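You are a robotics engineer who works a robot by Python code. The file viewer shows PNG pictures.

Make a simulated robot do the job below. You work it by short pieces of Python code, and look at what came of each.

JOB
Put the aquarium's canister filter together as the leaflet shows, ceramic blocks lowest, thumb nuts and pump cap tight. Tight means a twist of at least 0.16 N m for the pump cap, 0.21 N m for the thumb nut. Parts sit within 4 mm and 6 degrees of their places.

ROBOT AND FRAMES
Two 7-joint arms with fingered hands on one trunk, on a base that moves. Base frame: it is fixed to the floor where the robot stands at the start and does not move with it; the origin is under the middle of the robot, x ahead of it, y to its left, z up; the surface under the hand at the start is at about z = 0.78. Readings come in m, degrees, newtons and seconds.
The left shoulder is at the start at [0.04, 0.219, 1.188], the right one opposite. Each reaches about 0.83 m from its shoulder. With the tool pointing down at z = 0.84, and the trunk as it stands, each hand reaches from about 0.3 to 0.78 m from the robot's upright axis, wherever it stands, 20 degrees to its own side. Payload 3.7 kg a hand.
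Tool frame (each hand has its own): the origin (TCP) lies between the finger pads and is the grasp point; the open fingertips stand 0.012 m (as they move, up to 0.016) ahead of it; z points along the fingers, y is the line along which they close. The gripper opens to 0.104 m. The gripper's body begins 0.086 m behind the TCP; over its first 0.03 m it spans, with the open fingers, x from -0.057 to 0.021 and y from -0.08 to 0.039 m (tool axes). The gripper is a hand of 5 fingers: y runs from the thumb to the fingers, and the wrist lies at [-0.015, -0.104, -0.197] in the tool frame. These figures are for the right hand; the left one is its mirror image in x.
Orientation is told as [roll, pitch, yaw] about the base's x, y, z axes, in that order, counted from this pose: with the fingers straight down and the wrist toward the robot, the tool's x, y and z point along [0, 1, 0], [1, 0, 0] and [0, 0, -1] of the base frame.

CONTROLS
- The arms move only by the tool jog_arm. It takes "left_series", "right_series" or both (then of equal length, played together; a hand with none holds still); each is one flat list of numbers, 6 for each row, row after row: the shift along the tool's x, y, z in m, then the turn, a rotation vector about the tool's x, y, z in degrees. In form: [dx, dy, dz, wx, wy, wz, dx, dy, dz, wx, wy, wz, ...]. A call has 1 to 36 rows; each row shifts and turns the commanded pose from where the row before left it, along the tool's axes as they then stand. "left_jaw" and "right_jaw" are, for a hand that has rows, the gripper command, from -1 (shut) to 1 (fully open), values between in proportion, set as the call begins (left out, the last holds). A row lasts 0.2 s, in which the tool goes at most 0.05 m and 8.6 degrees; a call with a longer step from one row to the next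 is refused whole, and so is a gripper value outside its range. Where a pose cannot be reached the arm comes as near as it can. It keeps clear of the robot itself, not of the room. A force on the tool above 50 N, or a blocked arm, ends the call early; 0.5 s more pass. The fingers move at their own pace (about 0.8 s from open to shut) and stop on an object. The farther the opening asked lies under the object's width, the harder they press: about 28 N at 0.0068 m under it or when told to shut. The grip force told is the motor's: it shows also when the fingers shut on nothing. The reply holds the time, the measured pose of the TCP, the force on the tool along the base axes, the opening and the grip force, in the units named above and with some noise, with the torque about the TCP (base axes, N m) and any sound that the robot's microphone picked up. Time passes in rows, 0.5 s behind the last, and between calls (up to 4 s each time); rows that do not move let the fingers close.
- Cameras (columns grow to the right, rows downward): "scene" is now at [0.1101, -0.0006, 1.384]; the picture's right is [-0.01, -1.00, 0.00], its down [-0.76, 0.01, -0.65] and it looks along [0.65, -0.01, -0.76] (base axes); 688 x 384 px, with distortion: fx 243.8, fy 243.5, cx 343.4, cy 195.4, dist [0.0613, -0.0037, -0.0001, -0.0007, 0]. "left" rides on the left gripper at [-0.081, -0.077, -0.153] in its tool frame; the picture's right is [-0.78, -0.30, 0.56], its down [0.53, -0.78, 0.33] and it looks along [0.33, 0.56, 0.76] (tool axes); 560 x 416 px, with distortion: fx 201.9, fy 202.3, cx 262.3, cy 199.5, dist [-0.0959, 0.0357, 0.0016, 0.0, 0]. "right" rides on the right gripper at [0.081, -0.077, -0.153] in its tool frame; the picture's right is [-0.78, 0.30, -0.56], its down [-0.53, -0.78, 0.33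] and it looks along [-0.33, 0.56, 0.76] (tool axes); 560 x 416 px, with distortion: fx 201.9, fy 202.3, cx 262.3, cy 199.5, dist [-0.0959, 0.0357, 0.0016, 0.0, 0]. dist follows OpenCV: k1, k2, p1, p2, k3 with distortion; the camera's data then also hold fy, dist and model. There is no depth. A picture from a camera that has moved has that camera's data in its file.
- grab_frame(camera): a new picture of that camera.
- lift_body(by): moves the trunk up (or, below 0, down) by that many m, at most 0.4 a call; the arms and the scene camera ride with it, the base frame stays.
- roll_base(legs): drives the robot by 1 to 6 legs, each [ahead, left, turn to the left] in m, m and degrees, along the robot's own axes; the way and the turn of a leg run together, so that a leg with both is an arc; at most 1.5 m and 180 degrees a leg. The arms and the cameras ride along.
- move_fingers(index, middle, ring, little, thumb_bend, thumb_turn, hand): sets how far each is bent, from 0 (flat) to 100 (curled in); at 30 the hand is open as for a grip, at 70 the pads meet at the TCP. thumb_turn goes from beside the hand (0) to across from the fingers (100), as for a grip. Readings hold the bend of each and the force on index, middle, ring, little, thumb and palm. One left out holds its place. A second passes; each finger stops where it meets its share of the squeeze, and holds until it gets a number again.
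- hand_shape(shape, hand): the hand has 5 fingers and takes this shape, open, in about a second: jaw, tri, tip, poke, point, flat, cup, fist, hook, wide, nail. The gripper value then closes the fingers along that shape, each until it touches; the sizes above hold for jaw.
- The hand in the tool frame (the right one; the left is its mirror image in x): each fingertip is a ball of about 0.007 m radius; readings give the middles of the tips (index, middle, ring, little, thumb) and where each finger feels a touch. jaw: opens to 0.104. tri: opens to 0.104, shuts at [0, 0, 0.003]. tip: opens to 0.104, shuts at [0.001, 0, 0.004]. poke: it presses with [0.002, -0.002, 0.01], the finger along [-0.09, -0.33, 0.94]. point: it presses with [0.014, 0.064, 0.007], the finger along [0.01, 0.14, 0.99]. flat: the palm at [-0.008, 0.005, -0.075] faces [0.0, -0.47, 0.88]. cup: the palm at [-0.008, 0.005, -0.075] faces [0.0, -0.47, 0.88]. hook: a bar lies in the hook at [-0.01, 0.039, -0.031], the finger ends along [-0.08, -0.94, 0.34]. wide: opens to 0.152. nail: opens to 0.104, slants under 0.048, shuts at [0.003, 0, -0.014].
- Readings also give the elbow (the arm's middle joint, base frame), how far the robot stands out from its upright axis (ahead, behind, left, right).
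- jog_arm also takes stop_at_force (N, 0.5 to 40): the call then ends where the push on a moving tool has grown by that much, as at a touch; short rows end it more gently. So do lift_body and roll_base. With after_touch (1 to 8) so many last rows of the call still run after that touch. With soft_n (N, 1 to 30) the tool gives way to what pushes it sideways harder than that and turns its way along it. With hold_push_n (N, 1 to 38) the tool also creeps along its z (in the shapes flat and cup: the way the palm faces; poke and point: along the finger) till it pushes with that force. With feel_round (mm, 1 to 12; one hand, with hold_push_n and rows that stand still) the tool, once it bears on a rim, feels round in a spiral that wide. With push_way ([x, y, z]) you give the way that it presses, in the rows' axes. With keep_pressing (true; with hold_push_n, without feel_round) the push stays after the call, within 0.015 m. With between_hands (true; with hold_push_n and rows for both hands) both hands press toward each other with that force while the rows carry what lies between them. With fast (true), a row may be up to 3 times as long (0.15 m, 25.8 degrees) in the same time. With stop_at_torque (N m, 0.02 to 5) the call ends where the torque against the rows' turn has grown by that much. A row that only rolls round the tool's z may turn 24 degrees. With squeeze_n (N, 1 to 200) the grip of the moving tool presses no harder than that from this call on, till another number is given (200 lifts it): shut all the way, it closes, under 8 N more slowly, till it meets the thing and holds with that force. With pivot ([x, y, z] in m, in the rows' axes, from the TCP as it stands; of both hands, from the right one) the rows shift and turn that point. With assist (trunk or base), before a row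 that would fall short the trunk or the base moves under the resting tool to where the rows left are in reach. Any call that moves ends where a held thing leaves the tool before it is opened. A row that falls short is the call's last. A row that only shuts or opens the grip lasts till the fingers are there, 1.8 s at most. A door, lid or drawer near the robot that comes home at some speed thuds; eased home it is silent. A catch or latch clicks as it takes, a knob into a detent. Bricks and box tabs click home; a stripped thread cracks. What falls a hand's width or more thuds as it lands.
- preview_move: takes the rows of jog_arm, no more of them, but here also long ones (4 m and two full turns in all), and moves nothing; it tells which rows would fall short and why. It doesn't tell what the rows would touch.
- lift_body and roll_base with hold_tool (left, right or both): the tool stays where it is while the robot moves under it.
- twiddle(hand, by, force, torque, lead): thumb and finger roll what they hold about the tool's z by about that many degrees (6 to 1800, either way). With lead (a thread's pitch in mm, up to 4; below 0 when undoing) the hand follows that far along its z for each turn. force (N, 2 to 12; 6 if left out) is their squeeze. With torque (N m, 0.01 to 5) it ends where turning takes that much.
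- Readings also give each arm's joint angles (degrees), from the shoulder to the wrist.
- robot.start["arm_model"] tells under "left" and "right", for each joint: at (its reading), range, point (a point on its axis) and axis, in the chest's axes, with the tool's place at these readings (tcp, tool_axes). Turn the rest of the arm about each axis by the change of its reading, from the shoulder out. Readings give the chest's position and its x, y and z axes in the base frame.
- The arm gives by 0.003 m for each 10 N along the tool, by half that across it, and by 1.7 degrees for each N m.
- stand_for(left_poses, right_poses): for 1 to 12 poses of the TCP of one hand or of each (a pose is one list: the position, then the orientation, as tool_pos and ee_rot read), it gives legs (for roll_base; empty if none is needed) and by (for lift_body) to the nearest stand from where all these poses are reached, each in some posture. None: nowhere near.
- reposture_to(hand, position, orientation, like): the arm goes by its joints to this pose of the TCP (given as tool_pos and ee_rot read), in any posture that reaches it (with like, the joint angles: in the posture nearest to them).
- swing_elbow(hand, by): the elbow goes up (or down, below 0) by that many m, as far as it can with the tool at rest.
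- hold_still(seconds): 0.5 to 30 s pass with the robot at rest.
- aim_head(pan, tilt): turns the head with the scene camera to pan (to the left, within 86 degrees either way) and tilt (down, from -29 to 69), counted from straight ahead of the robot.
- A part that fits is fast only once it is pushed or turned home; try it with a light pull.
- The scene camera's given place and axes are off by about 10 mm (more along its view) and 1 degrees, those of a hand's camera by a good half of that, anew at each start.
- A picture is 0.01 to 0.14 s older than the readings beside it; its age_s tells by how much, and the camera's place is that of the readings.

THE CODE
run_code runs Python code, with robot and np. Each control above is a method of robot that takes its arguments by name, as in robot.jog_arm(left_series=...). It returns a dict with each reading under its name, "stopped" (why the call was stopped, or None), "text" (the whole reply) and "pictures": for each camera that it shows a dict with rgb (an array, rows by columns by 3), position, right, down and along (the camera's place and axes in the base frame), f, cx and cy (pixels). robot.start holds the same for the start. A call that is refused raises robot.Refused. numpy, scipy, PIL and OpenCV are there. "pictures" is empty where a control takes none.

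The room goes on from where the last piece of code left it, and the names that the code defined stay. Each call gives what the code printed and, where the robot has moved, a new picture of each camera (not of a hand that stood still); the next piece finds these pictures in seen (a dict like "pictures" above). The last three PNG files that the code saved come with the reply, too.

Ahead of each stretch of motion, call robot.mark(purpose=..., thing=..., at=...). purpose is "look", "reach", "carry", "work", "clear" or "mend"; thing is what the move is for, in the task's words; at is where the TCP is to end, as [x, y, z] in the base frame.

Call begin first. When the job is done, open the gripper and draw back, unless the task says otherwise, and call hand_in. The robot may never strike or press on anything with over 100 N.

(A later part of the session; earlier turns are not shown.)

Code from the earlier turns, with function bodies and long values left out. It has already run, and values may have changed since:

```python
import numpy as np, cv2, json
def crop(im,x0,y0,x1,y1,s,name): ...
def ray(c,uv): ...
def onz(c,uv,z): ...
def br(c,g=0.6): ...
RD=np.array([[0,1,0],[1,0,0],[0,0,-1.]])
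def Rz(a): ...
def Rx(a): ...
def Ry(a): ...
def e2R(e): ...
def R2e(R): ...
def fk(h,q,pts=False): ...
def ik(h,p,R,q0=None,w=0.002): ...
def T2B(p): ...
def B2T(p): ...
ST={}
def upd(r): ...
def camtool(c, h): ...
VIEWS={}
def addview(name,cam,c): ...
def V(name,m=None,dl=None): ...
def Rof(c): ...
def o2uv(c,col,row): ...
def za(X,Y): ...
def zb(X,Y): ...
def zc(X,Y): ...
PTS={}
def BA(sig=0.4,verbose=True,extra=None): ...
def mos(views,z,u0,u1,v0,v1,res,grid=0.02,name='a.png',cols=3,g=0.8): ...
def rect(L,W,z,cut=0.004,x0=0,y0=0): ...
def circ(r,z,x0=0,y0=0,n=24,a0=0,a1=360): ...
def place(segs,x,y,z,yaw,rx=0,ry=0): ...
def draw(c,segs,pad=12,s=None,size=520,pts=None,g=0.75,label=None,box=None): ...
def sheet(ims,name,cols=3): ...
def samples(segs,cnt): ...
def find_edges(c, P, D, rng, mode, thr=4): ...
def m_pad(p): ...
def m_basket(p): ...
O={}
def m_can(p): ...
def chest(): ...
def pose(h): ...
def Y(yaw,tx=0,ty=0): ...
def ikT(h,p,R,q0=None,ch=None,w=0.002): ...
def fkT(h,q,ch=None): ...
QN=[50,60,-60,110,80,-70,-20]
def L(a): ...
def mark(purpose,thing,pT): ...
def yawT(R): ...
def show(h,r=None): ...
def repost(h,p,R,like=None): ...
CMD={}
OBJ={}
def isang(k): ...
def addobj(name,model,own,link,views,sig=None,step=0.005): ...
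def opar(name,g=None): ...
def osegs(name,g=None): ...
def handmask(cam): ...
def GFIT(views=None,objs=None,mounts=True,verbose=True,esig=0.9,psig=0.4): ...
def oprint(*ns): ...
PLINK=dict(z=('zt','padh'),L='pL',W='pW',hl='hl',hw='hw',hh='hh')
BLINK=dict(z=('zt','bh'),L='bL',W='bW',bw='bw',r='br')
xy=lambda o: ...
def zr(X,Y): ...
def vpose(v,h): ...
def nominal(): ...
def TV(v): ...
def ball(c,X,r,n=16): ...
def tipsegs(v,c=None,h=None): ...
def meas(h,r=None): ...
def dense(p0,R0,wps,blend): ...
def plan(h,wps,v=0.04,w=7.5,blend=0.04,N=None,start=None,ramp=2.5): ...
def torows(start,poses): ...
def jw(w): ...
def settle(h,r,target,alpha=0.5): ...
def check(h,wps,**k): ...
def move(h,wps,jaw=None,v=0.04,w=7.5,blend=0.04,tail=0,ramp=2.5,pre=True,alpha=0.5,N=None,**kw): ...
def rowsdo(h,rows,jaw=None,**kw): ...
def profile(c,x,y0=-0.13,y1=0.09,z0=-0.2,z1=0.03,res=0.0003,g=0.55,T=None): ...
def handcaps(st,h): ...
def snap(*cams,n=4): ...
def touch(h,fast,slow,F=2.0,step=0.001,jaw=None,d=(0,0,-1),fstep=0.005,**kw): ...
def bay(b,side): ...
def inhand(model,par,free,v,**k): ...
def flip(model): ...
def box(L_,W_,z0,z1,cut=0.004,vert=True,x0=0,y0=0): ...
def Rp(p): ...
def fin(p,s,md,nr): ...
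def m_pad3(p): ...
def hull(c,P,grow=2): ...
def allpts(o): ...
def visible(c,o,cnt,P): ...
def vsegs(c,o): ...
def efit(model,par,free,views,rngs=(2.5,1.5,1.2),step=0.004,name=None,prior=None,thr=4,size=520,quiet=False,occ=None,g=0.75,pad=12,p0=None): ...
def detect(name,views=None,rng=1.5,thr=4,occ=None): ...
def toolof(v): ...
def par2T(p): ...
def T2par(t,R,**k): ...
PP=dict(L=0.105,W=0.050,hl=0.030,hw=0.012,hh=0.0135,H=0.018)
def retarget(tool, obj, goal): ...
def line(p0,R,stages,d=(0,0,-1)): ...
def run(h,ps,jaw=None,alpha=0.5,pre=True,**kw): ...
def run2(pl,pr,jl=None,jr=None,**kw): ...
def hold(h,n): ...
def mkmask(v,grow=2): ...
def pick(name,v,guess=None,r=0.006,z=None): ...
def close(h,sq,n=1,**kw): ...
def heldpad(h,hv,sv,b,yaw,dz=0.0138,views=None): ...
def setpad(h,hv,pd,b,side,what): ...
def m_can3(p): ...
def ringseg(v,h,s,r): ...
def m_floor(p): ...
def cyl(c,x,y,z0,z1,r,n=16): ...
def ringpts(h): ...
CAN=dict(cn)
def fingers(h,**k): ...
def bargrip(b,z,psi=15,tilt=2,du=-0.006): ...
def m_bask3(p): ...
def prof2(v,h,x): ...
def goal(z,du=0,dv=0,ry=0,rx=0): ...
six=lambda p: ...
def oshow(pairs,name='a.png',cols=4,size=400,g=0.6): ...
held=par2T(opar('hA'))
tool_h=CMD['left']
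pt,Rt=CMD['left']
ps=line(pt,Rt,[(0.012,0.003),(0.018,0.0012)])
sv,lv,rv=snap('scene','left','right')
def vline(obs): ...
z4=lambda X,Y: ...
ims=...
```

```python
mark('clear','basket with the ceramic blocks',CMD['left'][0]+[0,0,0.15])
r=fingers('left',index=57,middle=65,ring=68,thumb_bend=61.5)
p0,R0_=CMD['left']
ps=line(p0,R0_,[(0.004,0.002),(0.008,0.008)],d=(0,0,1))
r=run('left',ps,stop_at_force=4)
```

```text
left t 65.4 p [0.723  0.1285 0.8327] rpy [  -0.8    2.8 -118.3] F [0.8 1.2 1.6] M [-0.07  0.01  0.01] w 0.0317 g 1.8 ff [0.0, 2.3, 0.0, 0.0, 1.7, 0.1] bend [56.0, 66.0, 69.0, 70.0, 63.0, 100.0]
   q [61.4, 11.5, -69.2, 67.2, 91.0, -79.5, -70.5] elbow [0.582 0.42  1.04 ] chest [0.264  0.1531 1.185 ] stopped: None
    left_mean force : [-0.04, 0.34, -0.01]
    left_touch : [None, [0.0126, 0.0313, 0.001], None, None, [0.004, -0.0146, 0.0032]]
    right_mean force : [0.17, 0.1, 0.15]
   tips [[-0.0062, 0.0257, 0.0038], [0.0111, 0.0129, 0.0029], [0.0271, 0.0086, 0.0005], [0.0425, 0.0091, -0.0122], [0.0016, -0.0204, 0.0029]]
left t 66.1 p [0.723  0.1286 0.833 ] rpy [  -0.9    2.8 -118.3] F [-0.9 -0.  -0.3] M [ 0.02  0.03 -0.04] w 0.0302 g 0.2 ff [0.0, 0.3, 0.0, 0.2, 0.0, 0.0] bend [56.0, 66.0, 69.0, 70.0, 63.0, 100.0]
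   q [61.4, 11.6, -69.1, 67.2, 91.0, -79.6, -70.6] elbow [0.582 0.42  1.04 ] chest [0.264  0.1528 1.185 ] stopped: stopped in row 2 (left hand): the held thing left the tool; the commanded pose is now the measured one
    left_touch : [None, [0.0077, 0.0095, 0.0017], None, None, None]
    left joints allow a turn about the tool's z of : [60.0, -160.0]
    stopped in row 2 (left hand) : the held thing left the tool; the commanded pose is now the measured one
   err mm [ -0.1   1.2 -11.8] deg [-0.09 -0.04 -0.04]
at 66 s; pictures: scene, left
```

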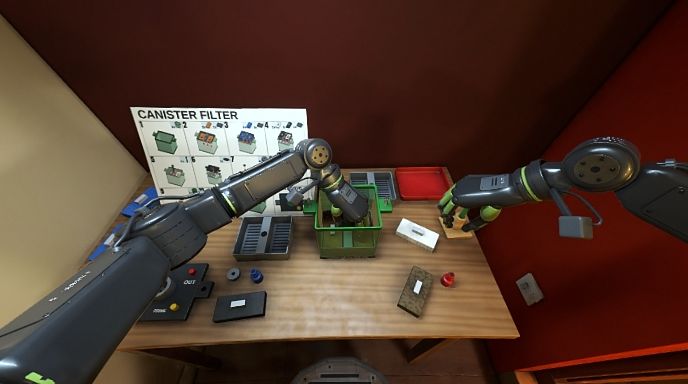

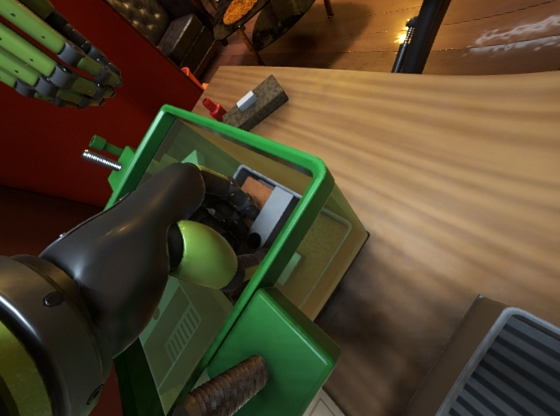

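```python
p0,R0_=CMD['left']
ps=line(p0,R0_,[(0.003,0.003),(0.007,0.007),(0.012,0.012),(0.02,0.02)],d=(0,0,1))
def padgrip(o,z,tilt,h='left',off=0.0):
    R=Rz(o['yaw'])@Rx(tilt)@RD
    return np.array([o['x'],o['y'],z])+off*R[:,0],R
pg,Rg=padgrip(O['bl1'],0.815,10)
pre=pg+[-0.055,-0.015,0.085]
ps+=plan('left',[(p0+[0,0,0.11],R0_,0.01),(p0+[0,0.0,0.175],R0_,0.03),(np.array([0.67,0.5,0.98]),Y(-40),0.1),(pre,Rg)],start=ps[-1],v=0.042,w=8)
print(len(ps))
mark('reach','blue sponge pad',pg)
r=run('left',ps)
r=upd(robot.hand_shape(shape='tip',hand='left')); show('left',r); print(ST['left_fingertips'])
sv,lv=snap('scene','left')
crop(VIEWS[sv]['rgb'],290,170,410,270,8,'a.png')
```

```text
26
left t 72.4 p [0.6609 0.7171 0.8997] rpy [10.1 -0.1 -7.2] F [ 0.5  0.2 -0.8] M [-0.01 -0.03 -0.01] w 0.0311 g 0.0 ff [0.0, 0.1, 0.1, 0.0, 0.0, 0.1] bend [56.0, 65.0, 69.0, 70.0, 63.0, 100.0]
   q [36.3, 100.2, -61.0, 98.9, 86.9, -27.0, -4.7] elbow [0.292 0.689 1.219] chest [0.2618 0.1565 1.1825] stopped: None
    left joints allow a turn about the tool's z of : [0.0, 0.0]
   err mm [0.5 0.1 0.4] deg [ 0.09 -0.09 -0.14]
left t 73.3 p [0.6609 0.717  0.8998] rpy [10.1 -0.1 -7.2] F [-0.5 -0.4  0. ] M [-0.01  0.02 -0.01] w 0.091 g 0.1 ff [0.0, 0.1, 0.0, 0.0, 0.1, 0.0] bend [32.0, 91.0, 93.0, 93.0, 34.0, 98.0]
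   q [36.3, 100.2, -61.0, 98.9, 86.9, -27.0, -4.7] elbow [0.292 0.689 1.219] chest [0.2617 0.1563 1.1825] stopped: None
[[0.0004, 0.0577, 0.0022], [0.0092, -0.0048, -0.0438], [0.0245, -0.0068, -0.052], [0.0363, -0.0085, -0.0566], [0.0, -0.0598, 0.0022]]
views ['S14', 'L12']
at 79 s; pictures: scene, left, a.png
```

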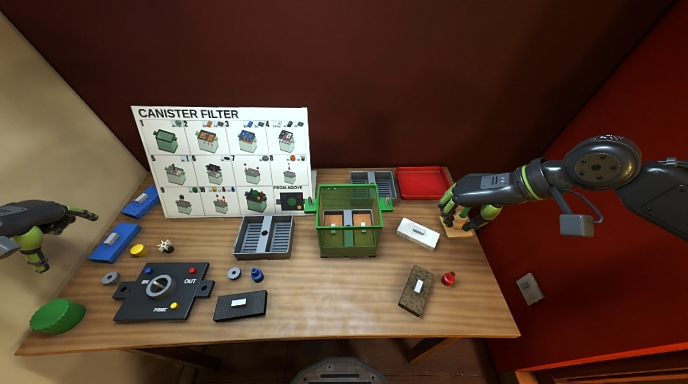

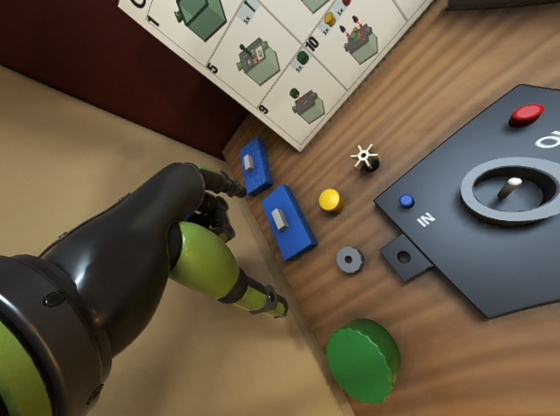

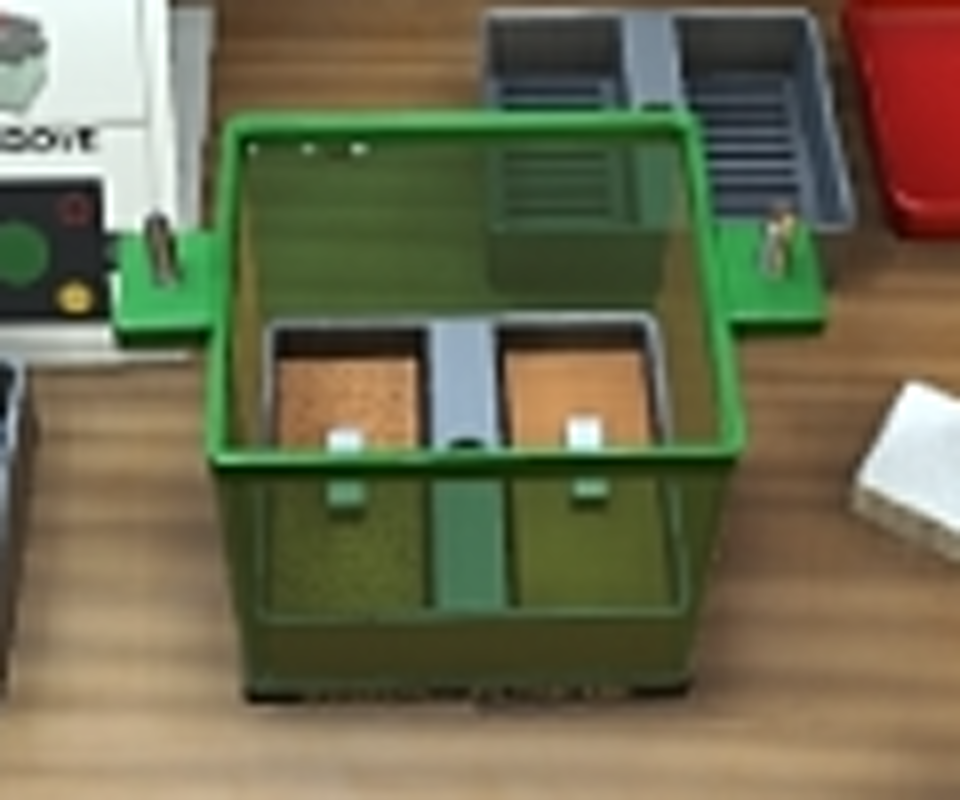

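```python
def drive(a,l=0,t=0,**kw):
    r=upd(robot.roll_base(legs=[[float(a),float(l),float(t)]],**kw))
    for h in('left','right'): CMD[h]=meas(h,r); show(h)
    print(ST['robot x, y, heading'],B2T(list(ST['robot x, y, heading'][:2])+[0])); return r
PL3=dict(PLINK,H='padh')
addobj('bl1',m_pad3,xy(O['bl1']),PL3,['S1','S0','L3',sv,lv]); addobj('bl2',m_pad3,xy(O['bl2']),PL3,['S0','L0',sv,lv])
leaf=np.array([PTS['lTL'],PTS['lTR'],PTS['lBR'],PTS['lBL']])
for rg in(2.5,1.2):
    detect('bl1',rng=rg);detect('bl2',rng=rg,occ=[leaf]);detect('can',[sv],rng=rg);detect('bB',[sv],rng=rg);detect('black',[sv],rng=rg); GFIT(verbose=False)
oprint('bl1','bl2')
sv0,lv0=sv,lv
r=drive(0.055)
sv,lv,rv=snap('scene','left','right')
for rg in(2.5,1.2):
    detect('bl1',[sv,lv],rng=rg);detect('bl2',[sv,lv],rng=rg,occ=[leaf]);detect('can',[sv,rv],rng=rg);detect('bB',[sv],rng=rg);detect('black',[sv],rng=rg);detect('white',[sv,rv],rng=rg); GFIT(verbose=False)
oprint('bl1','bl2','can','bB'); print([VIEWS[v]['dl'].round(2) for v in(sv,lv,rv)])
oshow([('bl1',lv0),('bl1',lv),('bl2',lv),('bl2',sv),('can',sv),('bB',sv),('white',rv),('can',rv)])
```

```text
bl1 {'x': (0.7155, 0.9), 'y': (0.731, 0.9), 'yaw': (-7.12, 0.5)}
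bl2 {'x': (0.8499, 1.2), 'y': (0.7282, 1.0), 'yaw': (-19.02, 0.8)}
left t 82.6 p [0.7158 0.7152 0.8993] rpy [10.   0.  -7.2] F [-0.8 -0.6 -0.6] M [-0.    0.03  0.02] w 0.0914 g 0.0 ff [0.0, 0.0, 0.1, 0.0, 0.0, 0.0] bend [32.0, 93.0, 95.0, 96.0, 34.0, 97.0]
   q [36.3, 100.2, -61.0, 99.0, 86.8, -27.0, -4.6] elbow [0.342 0.69  1.22 ] chest [0.3188 0.1549 1.1835] stopped: None
right t 82.6 p [ 0.7182 -0.0982  0.949 ] rpy [-0.1 -0.1 65.3] F [ 0.3  0.1 -0.5] M [0.02 0.02 0.02] w 0.0154 g 0.0 ff [0.2, 0.0, 0.1, 0.0, 0.0, 0.0] bend [63.0, 63.0, 63.0, 63.0, 64.0, 100.0]
   q [51.2, 74.1, -52.5, 115.9, 99.4, -61.3, -31.5] elbow [ 0.443 -0.366  1.128] chest [0.3188 0.1549 1.1835] stopped: None
[0.3462, 0.0442, -18.6] [0.31401942 0.15231508 0.        ]
views ['S15', 'L13', 'R11']
bl1 {'x': (0.7149, 0.8), 'y': (0.7307, 0.8), 'yaw': (-7.13, 0.4)}
bl2 {'x': (0.849, 1.0), 'y': (0.728, 0.9), 'yaw': (-19.01, 0.6)}
can {'x': (0.7268, 0.5), 'y': (0.1298, 0.5), 'yaw': (0.93, 0.1)}
bB {'x': (0.7193, 0.5), 'y': (0.3491, 0.5), 'yaw': (0.85, 0.2)}
[array([ 0.02,  0.01, -0.14,  0.  ,  0.01,  0.  ]), array([-0.79, -0.42,  0.07, -0.02,  0.04, -0.  ]), array([-0.3 ,  0.18, -0.08, -0.  ,  0.01,  0.02])]
at 92 s; pictures: scene, right, left, a.png
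```

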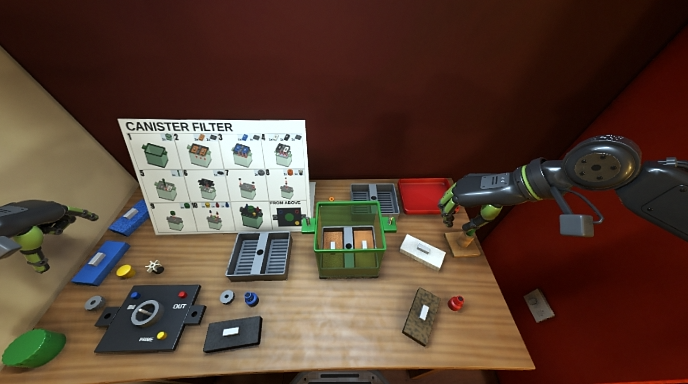

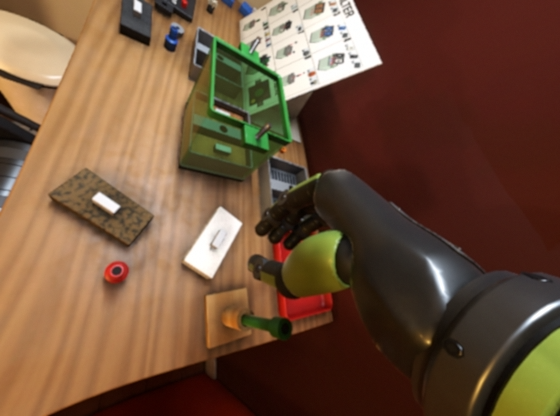

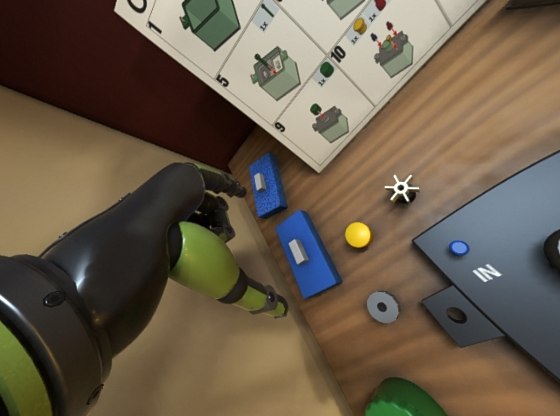

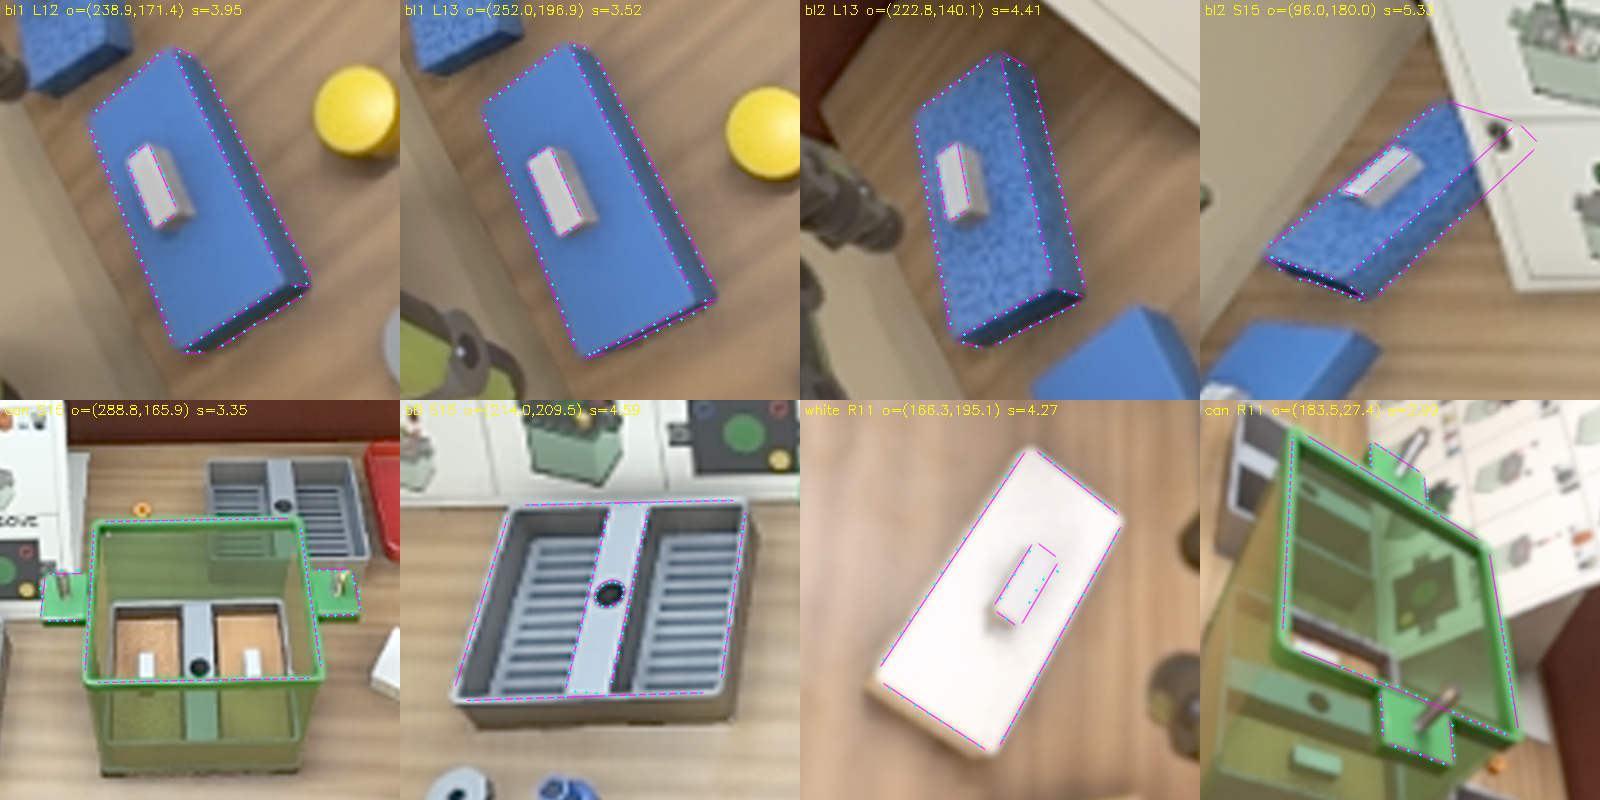

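```python
CMD['left']=toolof(lv)
pg,Rg=padgrip(opar('bl1'),0.8150,10); pg+=Rg[:,0]*0.0005
ps=plan('left',[(pg+[0,0,0.04],Rg,0.02),(pg+[0,0,0.016],Rg)],v=0.02)
r=run('left',ps,jaw=0.044,squeeze_n=10); print(ST['left_fingertips'])
lv=snap('left')
detect('bl1',[lv],rng=2); GFIT(verbose=False); tp,tR=toolof(lv); o=opar('bl1')
print('tips in pad frame',np.round(((np.array(ST['left_fingertips'])@tR.T+tp)-[o['x'],o['y'],o['z']])@Rz(o['yaw']),4))
oshow([('bl1',lv)],size=600)
```

```text
left t 96.9 p [0.7163 0.732  0.8309] rpy [10.1 -0.1 -7.2] F [0.7 0.5 0.5] M [0.01 0.04 0.03] w 0.043 g 0.0 ff [0.0, 0.0, 0.0, 0.0, 0.0, 0.0] bend [53.0, 93.0, 95.0, 96.0, 55.0, 100.0]
   q [32.4, 93.1, -65.5, 90.1, 87.9, -18.9, -9.5] elbow [0.364 0.691 1.188] chest [0.3181 0.1557 1.1824] stopped: None
    left joints allow a turn about the tool's z of : [0.0, 0.0]
   err mm [ 1.6  0.7 -0.3] deg [ 0.03 -0.09 -0.1 ]
[[0.0005, 0.0298, 0.0042], [0.0085, -0.0036, -0.0467], [0.0254, -0.0083, -0.0548], [0.0358, -0.0075, -0.0622], [-0.0005, -0.03, 0.0031]]
views ['L14']
tips in pad frame [[ 0.0313  0.0023  0.0258]
 [-0.0022  0.0015  0.0772]
 [-0.0069  0.0167  0.0881]
 [-0.0061  0.0257  0.0972]
 [-0.0285  0.0013  0.0266]]
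at 97 s; pictures: scene, left, a.png
```

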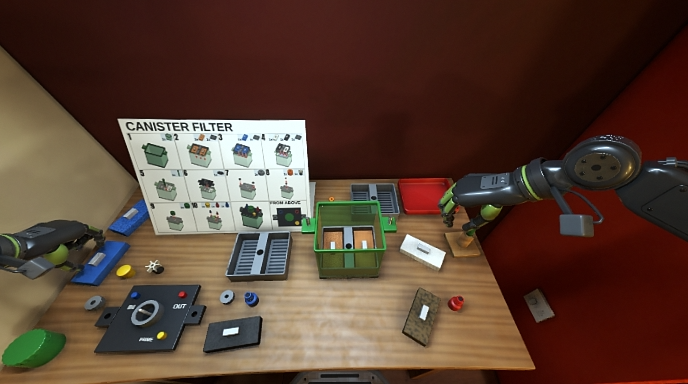

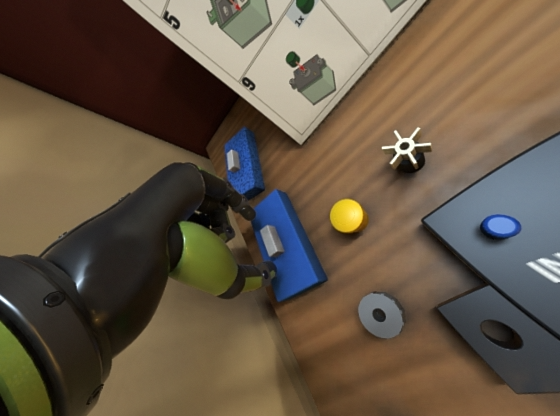

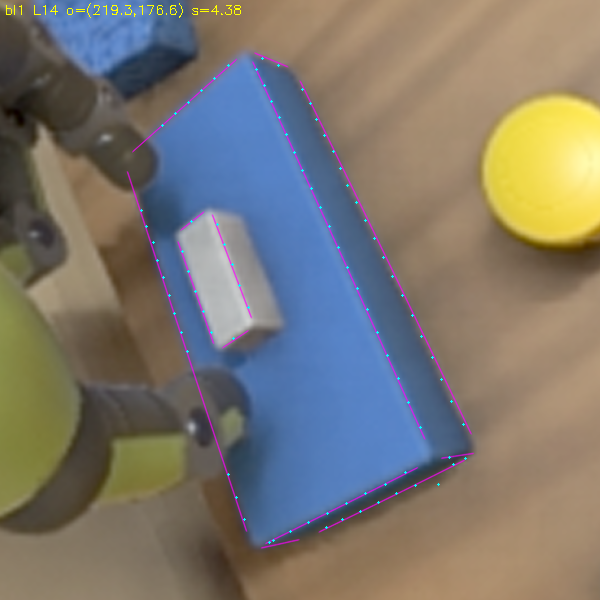

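```python
def finalgrip(h,hv,o,height,fing=(0,4),sq=10,F=2.5,dx=0):
    tp,tR=toolof(hv); T=np.array(ST[h+'_fingertips'])[list(fing)]@tR.T+tp
    d=np.array([o['x'],o['y'],o['z']+height])-T.mean(0); print('shift',np.round(d,4))
    CMD[h]=(tp,tR); p1=tp+d+[0,0,0.005]
    ps=plan(h,[(tp+[d[0],d[1],d[2]*0.3],tR,0.002),(p1,tR)],v=0.005,ramp=0)+line(p1,tR,[(0.005,0.002)])
    r=run(h,ps,stop_at_force=F)
    if not r['stopped']: r=close(h,sq)
    return r
r=finalgrip('left',lv,o,0.0098)
```

```text
shift [-0.0016 -0.0016 -0.0164]
left t 98.8 p [0.7137 0.73   0.8138] rpy [10.  -0.1 -7.2] F [ 0.  -0.6  0.4] M [ 0.    0.   -0.02] w 0.043 g 0.0 ff [0.1, 0.0, 0.0, 0.1, 0.1, 0.1] bend [53.0, 93.0, 95.0, 96.0, 55.0, 100.0]
   q [31.3, 91.7, -66.4, 89.3, 85.9, -16.9, -7.9] elbow [0.366 0.692 1.179] chest [0.3181 0.1557 1.1824] stopped: None
    left joints allow a turn about the tool's z of : [0.0, 0.0]
   err mm [-0.9  0.3  0. ] deg [ 0.01 -0.05  0.05]
left t 100.3 p [0.7135 0.7301 0.8138] rpy [10.  -0.1 -7.2] F [-0.7 -0.3  0.6] M [-0.04  0.02  0.  ] w 0.026 g 9.8 ff [9.4, 0.0, 0.0, 0.0, 9.5, 0.0] bend [60.0, 97.0, 99.0, 100.0, 61.0, 100.0]
   q [31.3, 91.7, -66.4, 89.3, 85.9, -16.8, -7.9] elbow [0.366 0.692 1.179] chest [0.3181 0.1557 1.1824] stopped: None
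    left_mean force : [-0.22, -0.1, 0.01]
    left_touch : [[-0.0003, 0.0167, 0.0038], None, None, None, [-0.0003, -0.0137, 0.0029]]
    right_mean force : [0.04, -0.07, 0.03]
    left joints allow a turn about the tool's z of : [0.0, 0.0]
   tips [[-0.0002, 0.0204, 0.0039], [0.0089, -0.0035, -0.0529], [0.0235, -0.0075, -0.0604], [0.0359, -0.0071, -0.0669], [0.0006, -0.0198, 0.0034]]
at 100 s; pictures: scene, left
```

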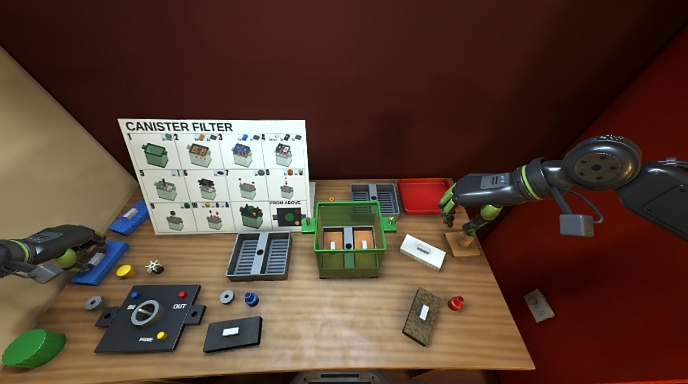

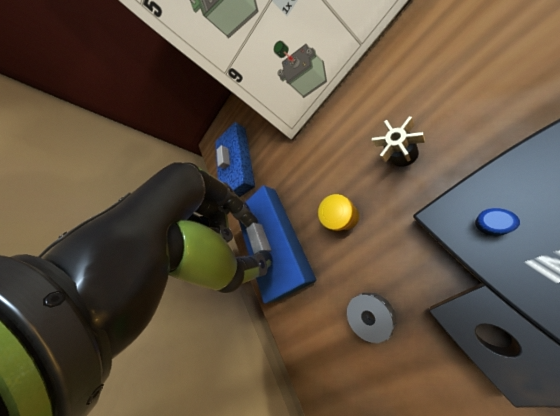

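```python
def carrypad(h,o,b,side,what,via=None,zc=0.868,up=0.06,v=0.04):
    c,yw=bay(b,side); obj=(np.array([o['x'],o['y'],o['z']]),Rz(o['yaw']))
    p0,R0_=CMD[h]; pt,Rt=retarget(CMD[h],obj,(np.r_[c[:2],0.851],Rz(yw)))
    mark('carry',what,pt-[0,0,0.046])
    wps=[(p0+[0,0,up],R0_,0.03)]+(via or [])+[(pt+[0,0,zc-0.851],Rt,0.02),(pt,Rt)]
    return move(h,wps,v=v),yw
r,yw=carrypad('left',opar('bl1'),'bB',-1,'blue sponge pad')
sv,lv=snap('scene','left')
def heldpad(h,hv,sv,b,yaw,dz=0.0130,views=None):
    tp,tR=toolof(hv)
    pd=dict(PP,x=tp[0],y=tp[1],z=tp[2]-dz,yaw=yaw,rx=0,ry=0); occ=[allpts(m_pad3(pd))]
    for rg in(2.5,1.2): detect(b,[hv,sv],rng=rg,occ=occ); GFIT(verbose=False)
    oprint(b); tp,tR=toolof(hv); print('tool',tp,CMD[h][0],VIEWS[hv]['dl'].round(2))
    pd=efit(m_pad3,pd,['x','y','z','yaw','rx','ry'],views or [hv,sv],prior=dict(z=1.0,rx=4,ry=3),p0=dict(z=tp[2]-dz),rngs=(3.5,2,1.2),size=400,g=0.6)
    ims=efit.ims+[draw(V(v),osegs(b)[0],pts=OBJ[b]['E'][v][0][OBJ[b]['E'][v][2]],size=400,label=v,g=0.6) for v in(hv,sv)]
    sheet(ims,'a.png',cols=4); return pd
pd=heldpad('left',lv,sv,'bB',yw); print(bay('bB',-1))
```

```text
left t 103.9 p [0.7221 0.3088 0.864 ] rpy [9.9 0.2 0.4] F [-0.1 -0.   0.1] M [-0.01  0.01  0.  ] w 0.026 g 9.7 ff [9.4, 0.0, 0.0, 0.0, 9.4, 0.0] bend [60.0, 100.0, 100.0, 100.0, 61.0, 100.0]
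   q [45.0, 41.0, -67.7, 129.1, 19.4, -100.4, 67.3] elbow [0.542 0.565 1.01 ] chest [0.319  0.1544 1.1827] stopped: None
    left_touch : [[-0.0003, 0.0156, 0.0045], None, None, None, [-0.0004, -0.0135, 0.0028]]
    left joints allow a turn about the tool's z of : [250.0, -20.0]
   err mm [ 2.5 -1.7  0.2] deg [-0.13  0.29 -0.25]
views ['S16', 'L15']
bB {'x': (0.7195, 0.5), 'y': (0.349, 0.4), 'yaw': (0.82, 0.2)}
tool [0.72205932 0.30870514 0.8654273 ] [0.72085744 0.30940955 0.86452544] [-0.34  0.03  0.05  0.    0.01 -0.01]
{'x': (0.7228, 0.13), 'y': (0.3108, 0.23), 'z': (0.8508, 0.37), 'yaw': (0.85, 0.23), 'rx': (0.79, 0.39), 'ry': (0.08, 0.35)} med 0.22 n 163
(array([0.71999698, 0.31070146, 0.82026325]), 0.8163218930663766)
at 104 s; pictures: scene, left, a.png
```

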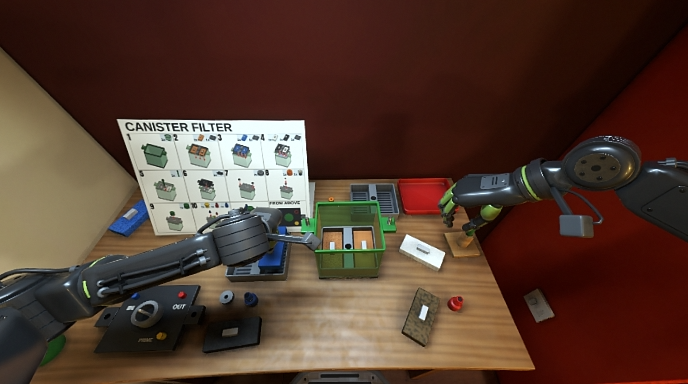

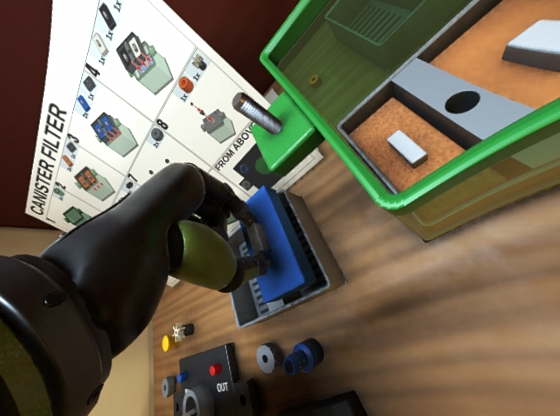

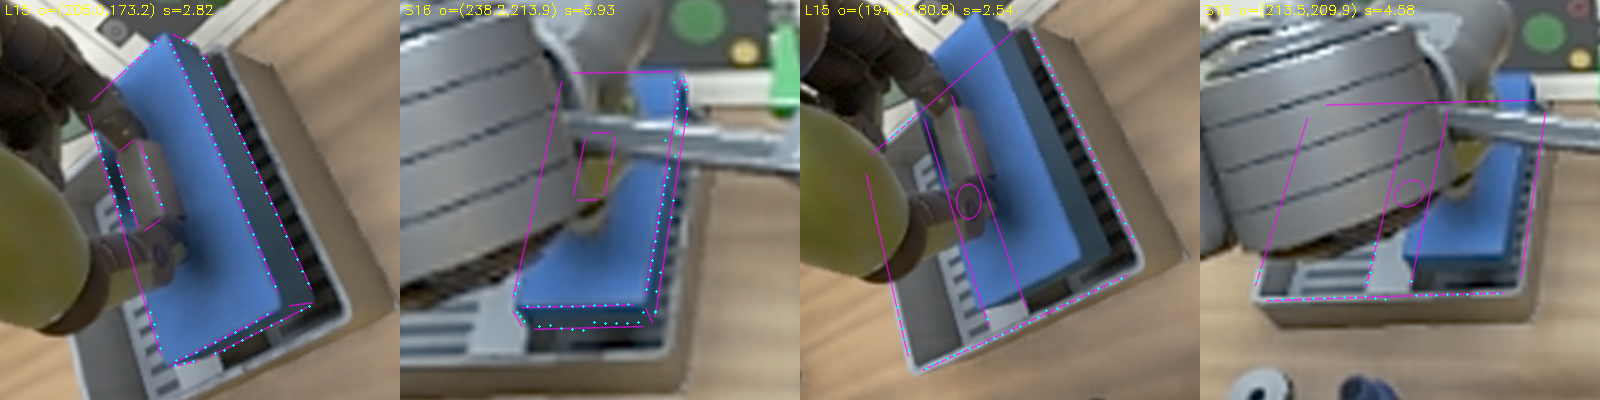

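```python
crop(VIEWS[lv]['rgb'],60,0,260,180,7,'b.png')
r=setpad('left',lv,pd,'bB',-1,'blue sponge pad')
```

```text
[0.71926522 0.30881076 0.85963515] [9.1 0.1 0.5]
left t 108.4 p [0.7181 0.3096 0.8169] rpy [9.4 0.3 1.1] F [0.1 0.  0.4] M [-0.01 -0.01  0.02] w 0.0258 g 10.3 ff [9.6, 0.0, 0.0, 0.1, 9.6, 0.1] bend [60.0, 100.0, 100.0, 100.0, 61.0, 100.0]
   q [40.6, 41.5, -71.7, 124.8, 13.3, -93.7, 70.0] elbow [0.524 0.569 0.997] chest [0.3189 0.1544 1.1829] stopped: stopped in row 18 (left hand): the force on the tool changed by as much as was asked; the commanded pose now lies on the row's line, as far along as the tool got
    left_touch : [[0.0002, 0.0164, 0.0036], None, None, None, [0.0006, -0.0139, 0.0028]]
    left joints allow a turn about the tool's z of : [250.0, -30.0]
    stopped in row 18 (left hand) : the force on the tool changed by as much as was asked; the commanded pose now lies on the row's line, as far along as the tool got
   err mm [-1.2  0.8  1.8] deg [0.32 0.11 0.58]
pad top at 0.8028383656079288
at 108 s; pictures: scene, left, b.png
```

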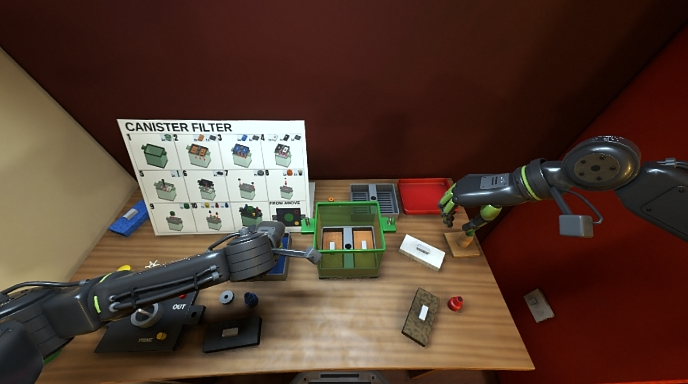

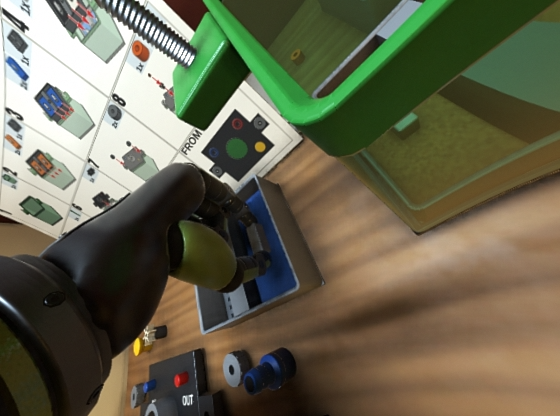

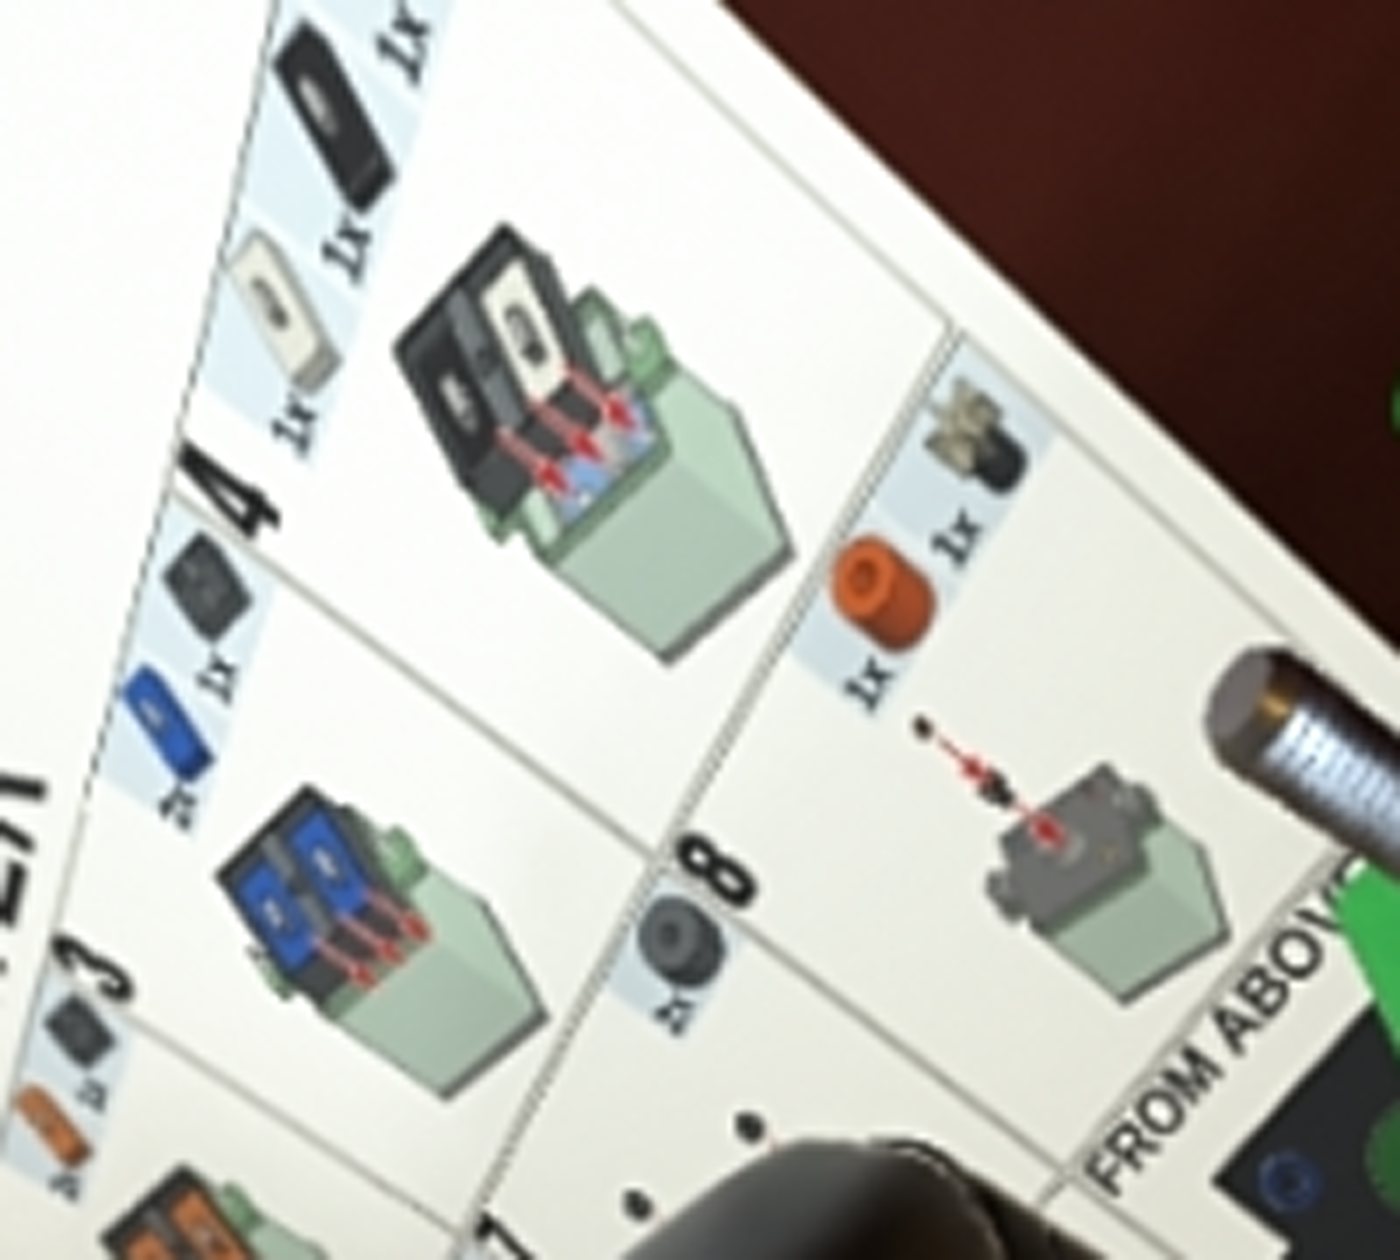

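```python
def leave(h,n=3): 
    p0,R0_=CMD[h]; return hold(h,n)+line(p0,R0_,[(0.004,0.004),(0.011,0.011)],d=(0,0,1))
p0,R0_=CMD['left']
pg,Rg=padgrip(opar('bl2'),0.8145,15); pg+=Rg[:,0]*0.0008
ps=leave('left')
ps+=plan('left',[(p0+[0,0,0.065],R0_,0.03),(np.array([0.74,0.70,0.885]),Rg,0.08),(pg+[0,0,0.045],Rg,0.02),(pg+[0,0,0.018],Rg)],start=ps[-1])
print(len(ps))
q=ST['left_joint angles']
for p,R in ps[::3]+ps[-1:]:
    q,ep,er=ikT('left',p,R,q); pts=fkT('left',q)[2]; print(np.round(p,3),np.round(q),round(ep,1),'wrist',np.round(pts[5],3))
mark('reach','second blue sponge pad',pg)
r=run('left',ps,jaw=0.042)
sv,lv=snap('scene','left')
addobj('bB2',m_basket,xy(opar('bB')),BLINK,[])
for rg in(2,1.2): detect('bl2',[lv],rng=rg); detect('can',[sv],rng=rg); GFIT(verbose=False)
tp,tR=toolof(lv); o=opar('bl2')
print('tips in pad frame',np.round(((np.array(ST['left_fingertips'])@tR.T+tp)-[o['x'],o['y'],o['z']])@Rz(o['yaw']),4))
oshow([('bl2',lv)],size=600)
```

```text
22
[0.718 0.31  0.817] [ 41.  42. -72. 125.  13. -94.  70.] 0.0 wrist [0.615 0.29  1.015]
[0.718 0.31  0.821] [ 41.  42. -71. 125.  14. -94.  70.] 0.0 wrist [0.615 0.29  1.019]
[0.718 0.31  0.863] [  45.   42.  -68.  129.   19. -100.   69.] 0.0 wrist [0.615 0.291 1.06 ]
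[0.724 0.413 0.883] [ 35.  62. -52. 133.  28. -83.  54.] 0.0 wrist [0.618 0.398 1.08 ]
[0.73  0.526 0.884] [  7.  79. -23. 125.  41. -58.  36.] 0.0 wrist [0.622 0.517 1.079]
[0.737 0.639 0.884] [ -9. 102. -22. 108.  62. -22.  19.] 0.0 wrist [0.627 0.637 1.079]
[0.806 0.717 0.87 ] [-58. 107.  22.  79. 121. -17. -40.] 0.0 wrist [0.696 0.717 1.064]
[0.85  0.729 0.833] [-63. 121.  11.  74. 161.  -6. -66.] 25.4 wrist [0.722 0.703 1.044]
[0.85  0.729 0.833] [-63. 121.  11.  74. 161.  -6. -66.] 25.4 wrist [0.722 0.703 1.044]
left t 113.9 p [0.8516 0.7291 0.831 ] rpy [ 14.9  -0.6 -19.2] F [-0.1 -0.7  0. ] M [ 0.02 -0.03 -0.02] w 0.0429 g 0.2 ff [0.0, 0.0, 0.1, 0.0, 0.1, 0.1] bend [54.0, 93.0, 95.0, 96.0, 54.0, 100.0]
   q [45.7, 67.7, -55.3, 61.6, 90.4, -37.3, -40.0] elbow [0.464 0.661 1.097] chest [0.3174 0.1555 1.184 ] stopped: None
    left joints allow a turn about the tool's z of : [40.0, -10.0]
   err mm [ 2.6  0.7 -2.2] deg [-0.26 -0.47 -0.15]
views ['S17', 'L16']
tips in pad frame [[ 0.0304  0.0034  0.025 ]
 [-0.002  -0.0012  0.0782]
 [-0.0045  0.0129  0.0891]
 [-0.0053  0.022   0.0989]
 [-0.0265  0.0026  0.026 ]]
at 114 s; pictures: scene, left, a.png
```

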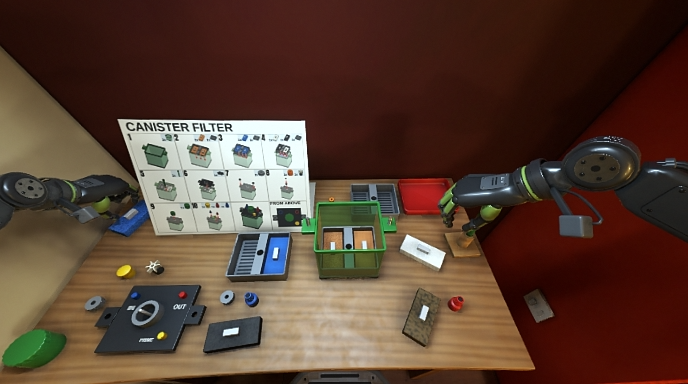

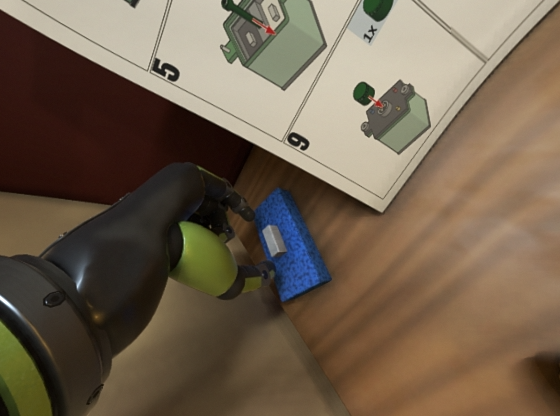

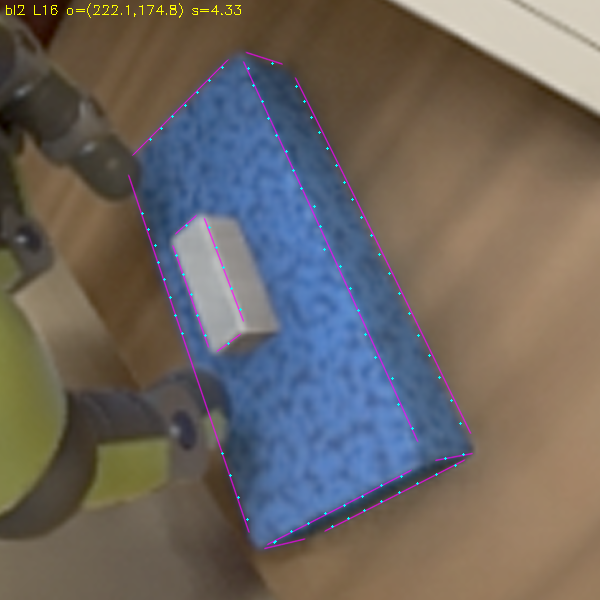

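```python
r=finalgrip('left',lv,o,0.0100)
if not r['stopped'] and ST['left_grasp_force']>7 and 0.022<ST['left_gripper_width']<0.031:
    p0,R0_=CMD['left']
    for rg in(2,1.2): detect('bB2',[sv],rng=rg); GFIT(verbose=False)
    oprint('bB2')
    r,yw=carrypad('left',opar('bl2'),'bB2',+1,'second blue sponge pad',via=[(np.array([0.725,0.715,0.885]),R0_,0.05)],up=0.055)
    sv,lv=snap('scene','left')
    pd=heldpad('left',lv,sv,'bB2',yw); print(bay('bB2',1))
```

```text
shift [-0.0028 -0.0022 -0.0155]
left t 115.4 p [0.8493 0.7266 0.8162] rpy [ 15.   -0.6 -19.2] F [ 0.7 -0.1 -0.9] M [ 0.02 -0.03  0.02] w 0.0429 g 0.1 ff [0.0, 0.1, 0.0, 0.0, 0.0, 0.0] bend [54.0, 93.0, 95.0, 96.0, 54.0, 100.0]
   q [44.0, 67.1, -55.4, 61.2, 90.6, -35.4, -40.4] elbow [0.462 0.658 1.09 ] chest [0.3176 0.1554 1.184 ] stopped: None
    left joints allow a turn about the tool's z of : [40.0, 0.0]
   err mm [-0.7 -0.6  1.8] deg [ 0.03 -0.11  0.02]
left t 117.1 p [0.849  0.7268 0.8163] rpy [ 15.   -0.6 -19.2] F [ 0.5 -0.   0.5] M [-0.05  0.03  0.04] w 0.0282 g 10.3 ff [9.0, 0.0, 0.1, 0.1, 9.0, 0.0] bend [60.0, 97.0, 99.0, 100.0, 60.0, 100.0]
   q [44.0, 67.1, -55.4, 61.2, 90.6, -35.4, -40.4] elbow [0.461 0.659 1.096] chest [0.3175 0.1555 1.184 ] stopped: None
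    left_mean force : [0.01, 0.22, 0.07]
    left_touch : [[-0.0013, 0.016, 0.0032], None, None, None, [0.0, -0.0136, 0.0038]]
    right_mean force : [-0.19, -0.17, 0.18]
    left joints allow a turn about the tool's z of : [40.0, 0.0]
   tips [[-0.0009, 0.0201, 0.0041], [0.0093, -0.0035, -0.0543], [0.0258, -0.0071, -0.0614], [0.0359, -0.0079, -0.066], [-0.0002, -0.0208, 0.0029]]
bB2 {'x': (0.7196, 1.1), 'y': (0.3491, 1.0), 'yaw': (0.84, 0.8)}
left t 121.2 p [0.7165 0.3842 0.8654] rpy [14.9 -0.2  0.4] F [ 0.2 -0.3 -0.8] M [ 0.02  0.04 -0.04] w 0.0273 g 10.3 ff [8.5, 0.0, 0.1, 0.1, 8.3, 0.1] bend [60.0, 100.0, 100.0, 100.0, 61.0, 100.0]
   q [42.8, 53.8, -65.8, 132.1, 20.1, -94.4, 63.0] elbow [0.5   0.619 1.042] chest [0.3166 0.1537 1.1829] stopped: None
    left_touch : [[-0.0002, 0.0162, 0.0024], None, None, None, [-0.0005, -0.0143, 0.0035]]
    left joints allow a turn about the tool's z of : [250.0, -30.0]
   err mm [-2.5 -1.9 -0.3] deg [-0.03  0.27 -0.19]
views ['S18', 'L17']
bB2 {'x': (0.719, 0.7), 'y': (0.3488, 0.7), 'yaw': (0.82, 0.3)}
tool [0.71768746 0.38481131 0.86550794] [0.71817598 0.38530412 0.86560125] [-0.08 -0.18  0.34 -0.01  0.    0.  ]
{'x': (0.7185, 0.13), 'y': (0.3862, 0.25), 'z': (0.8495, 0.34), 'yaw': (1.17, 0.24), 'rx': (0.09, 0.39), 'ry': (-0.12, 0.32)} med 0.26 n 178
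(array([0.71850213, 0.38710104, 0.82037415]), 0.8163738438766375)
at 121 s; pictures: scene, left, a.png
```

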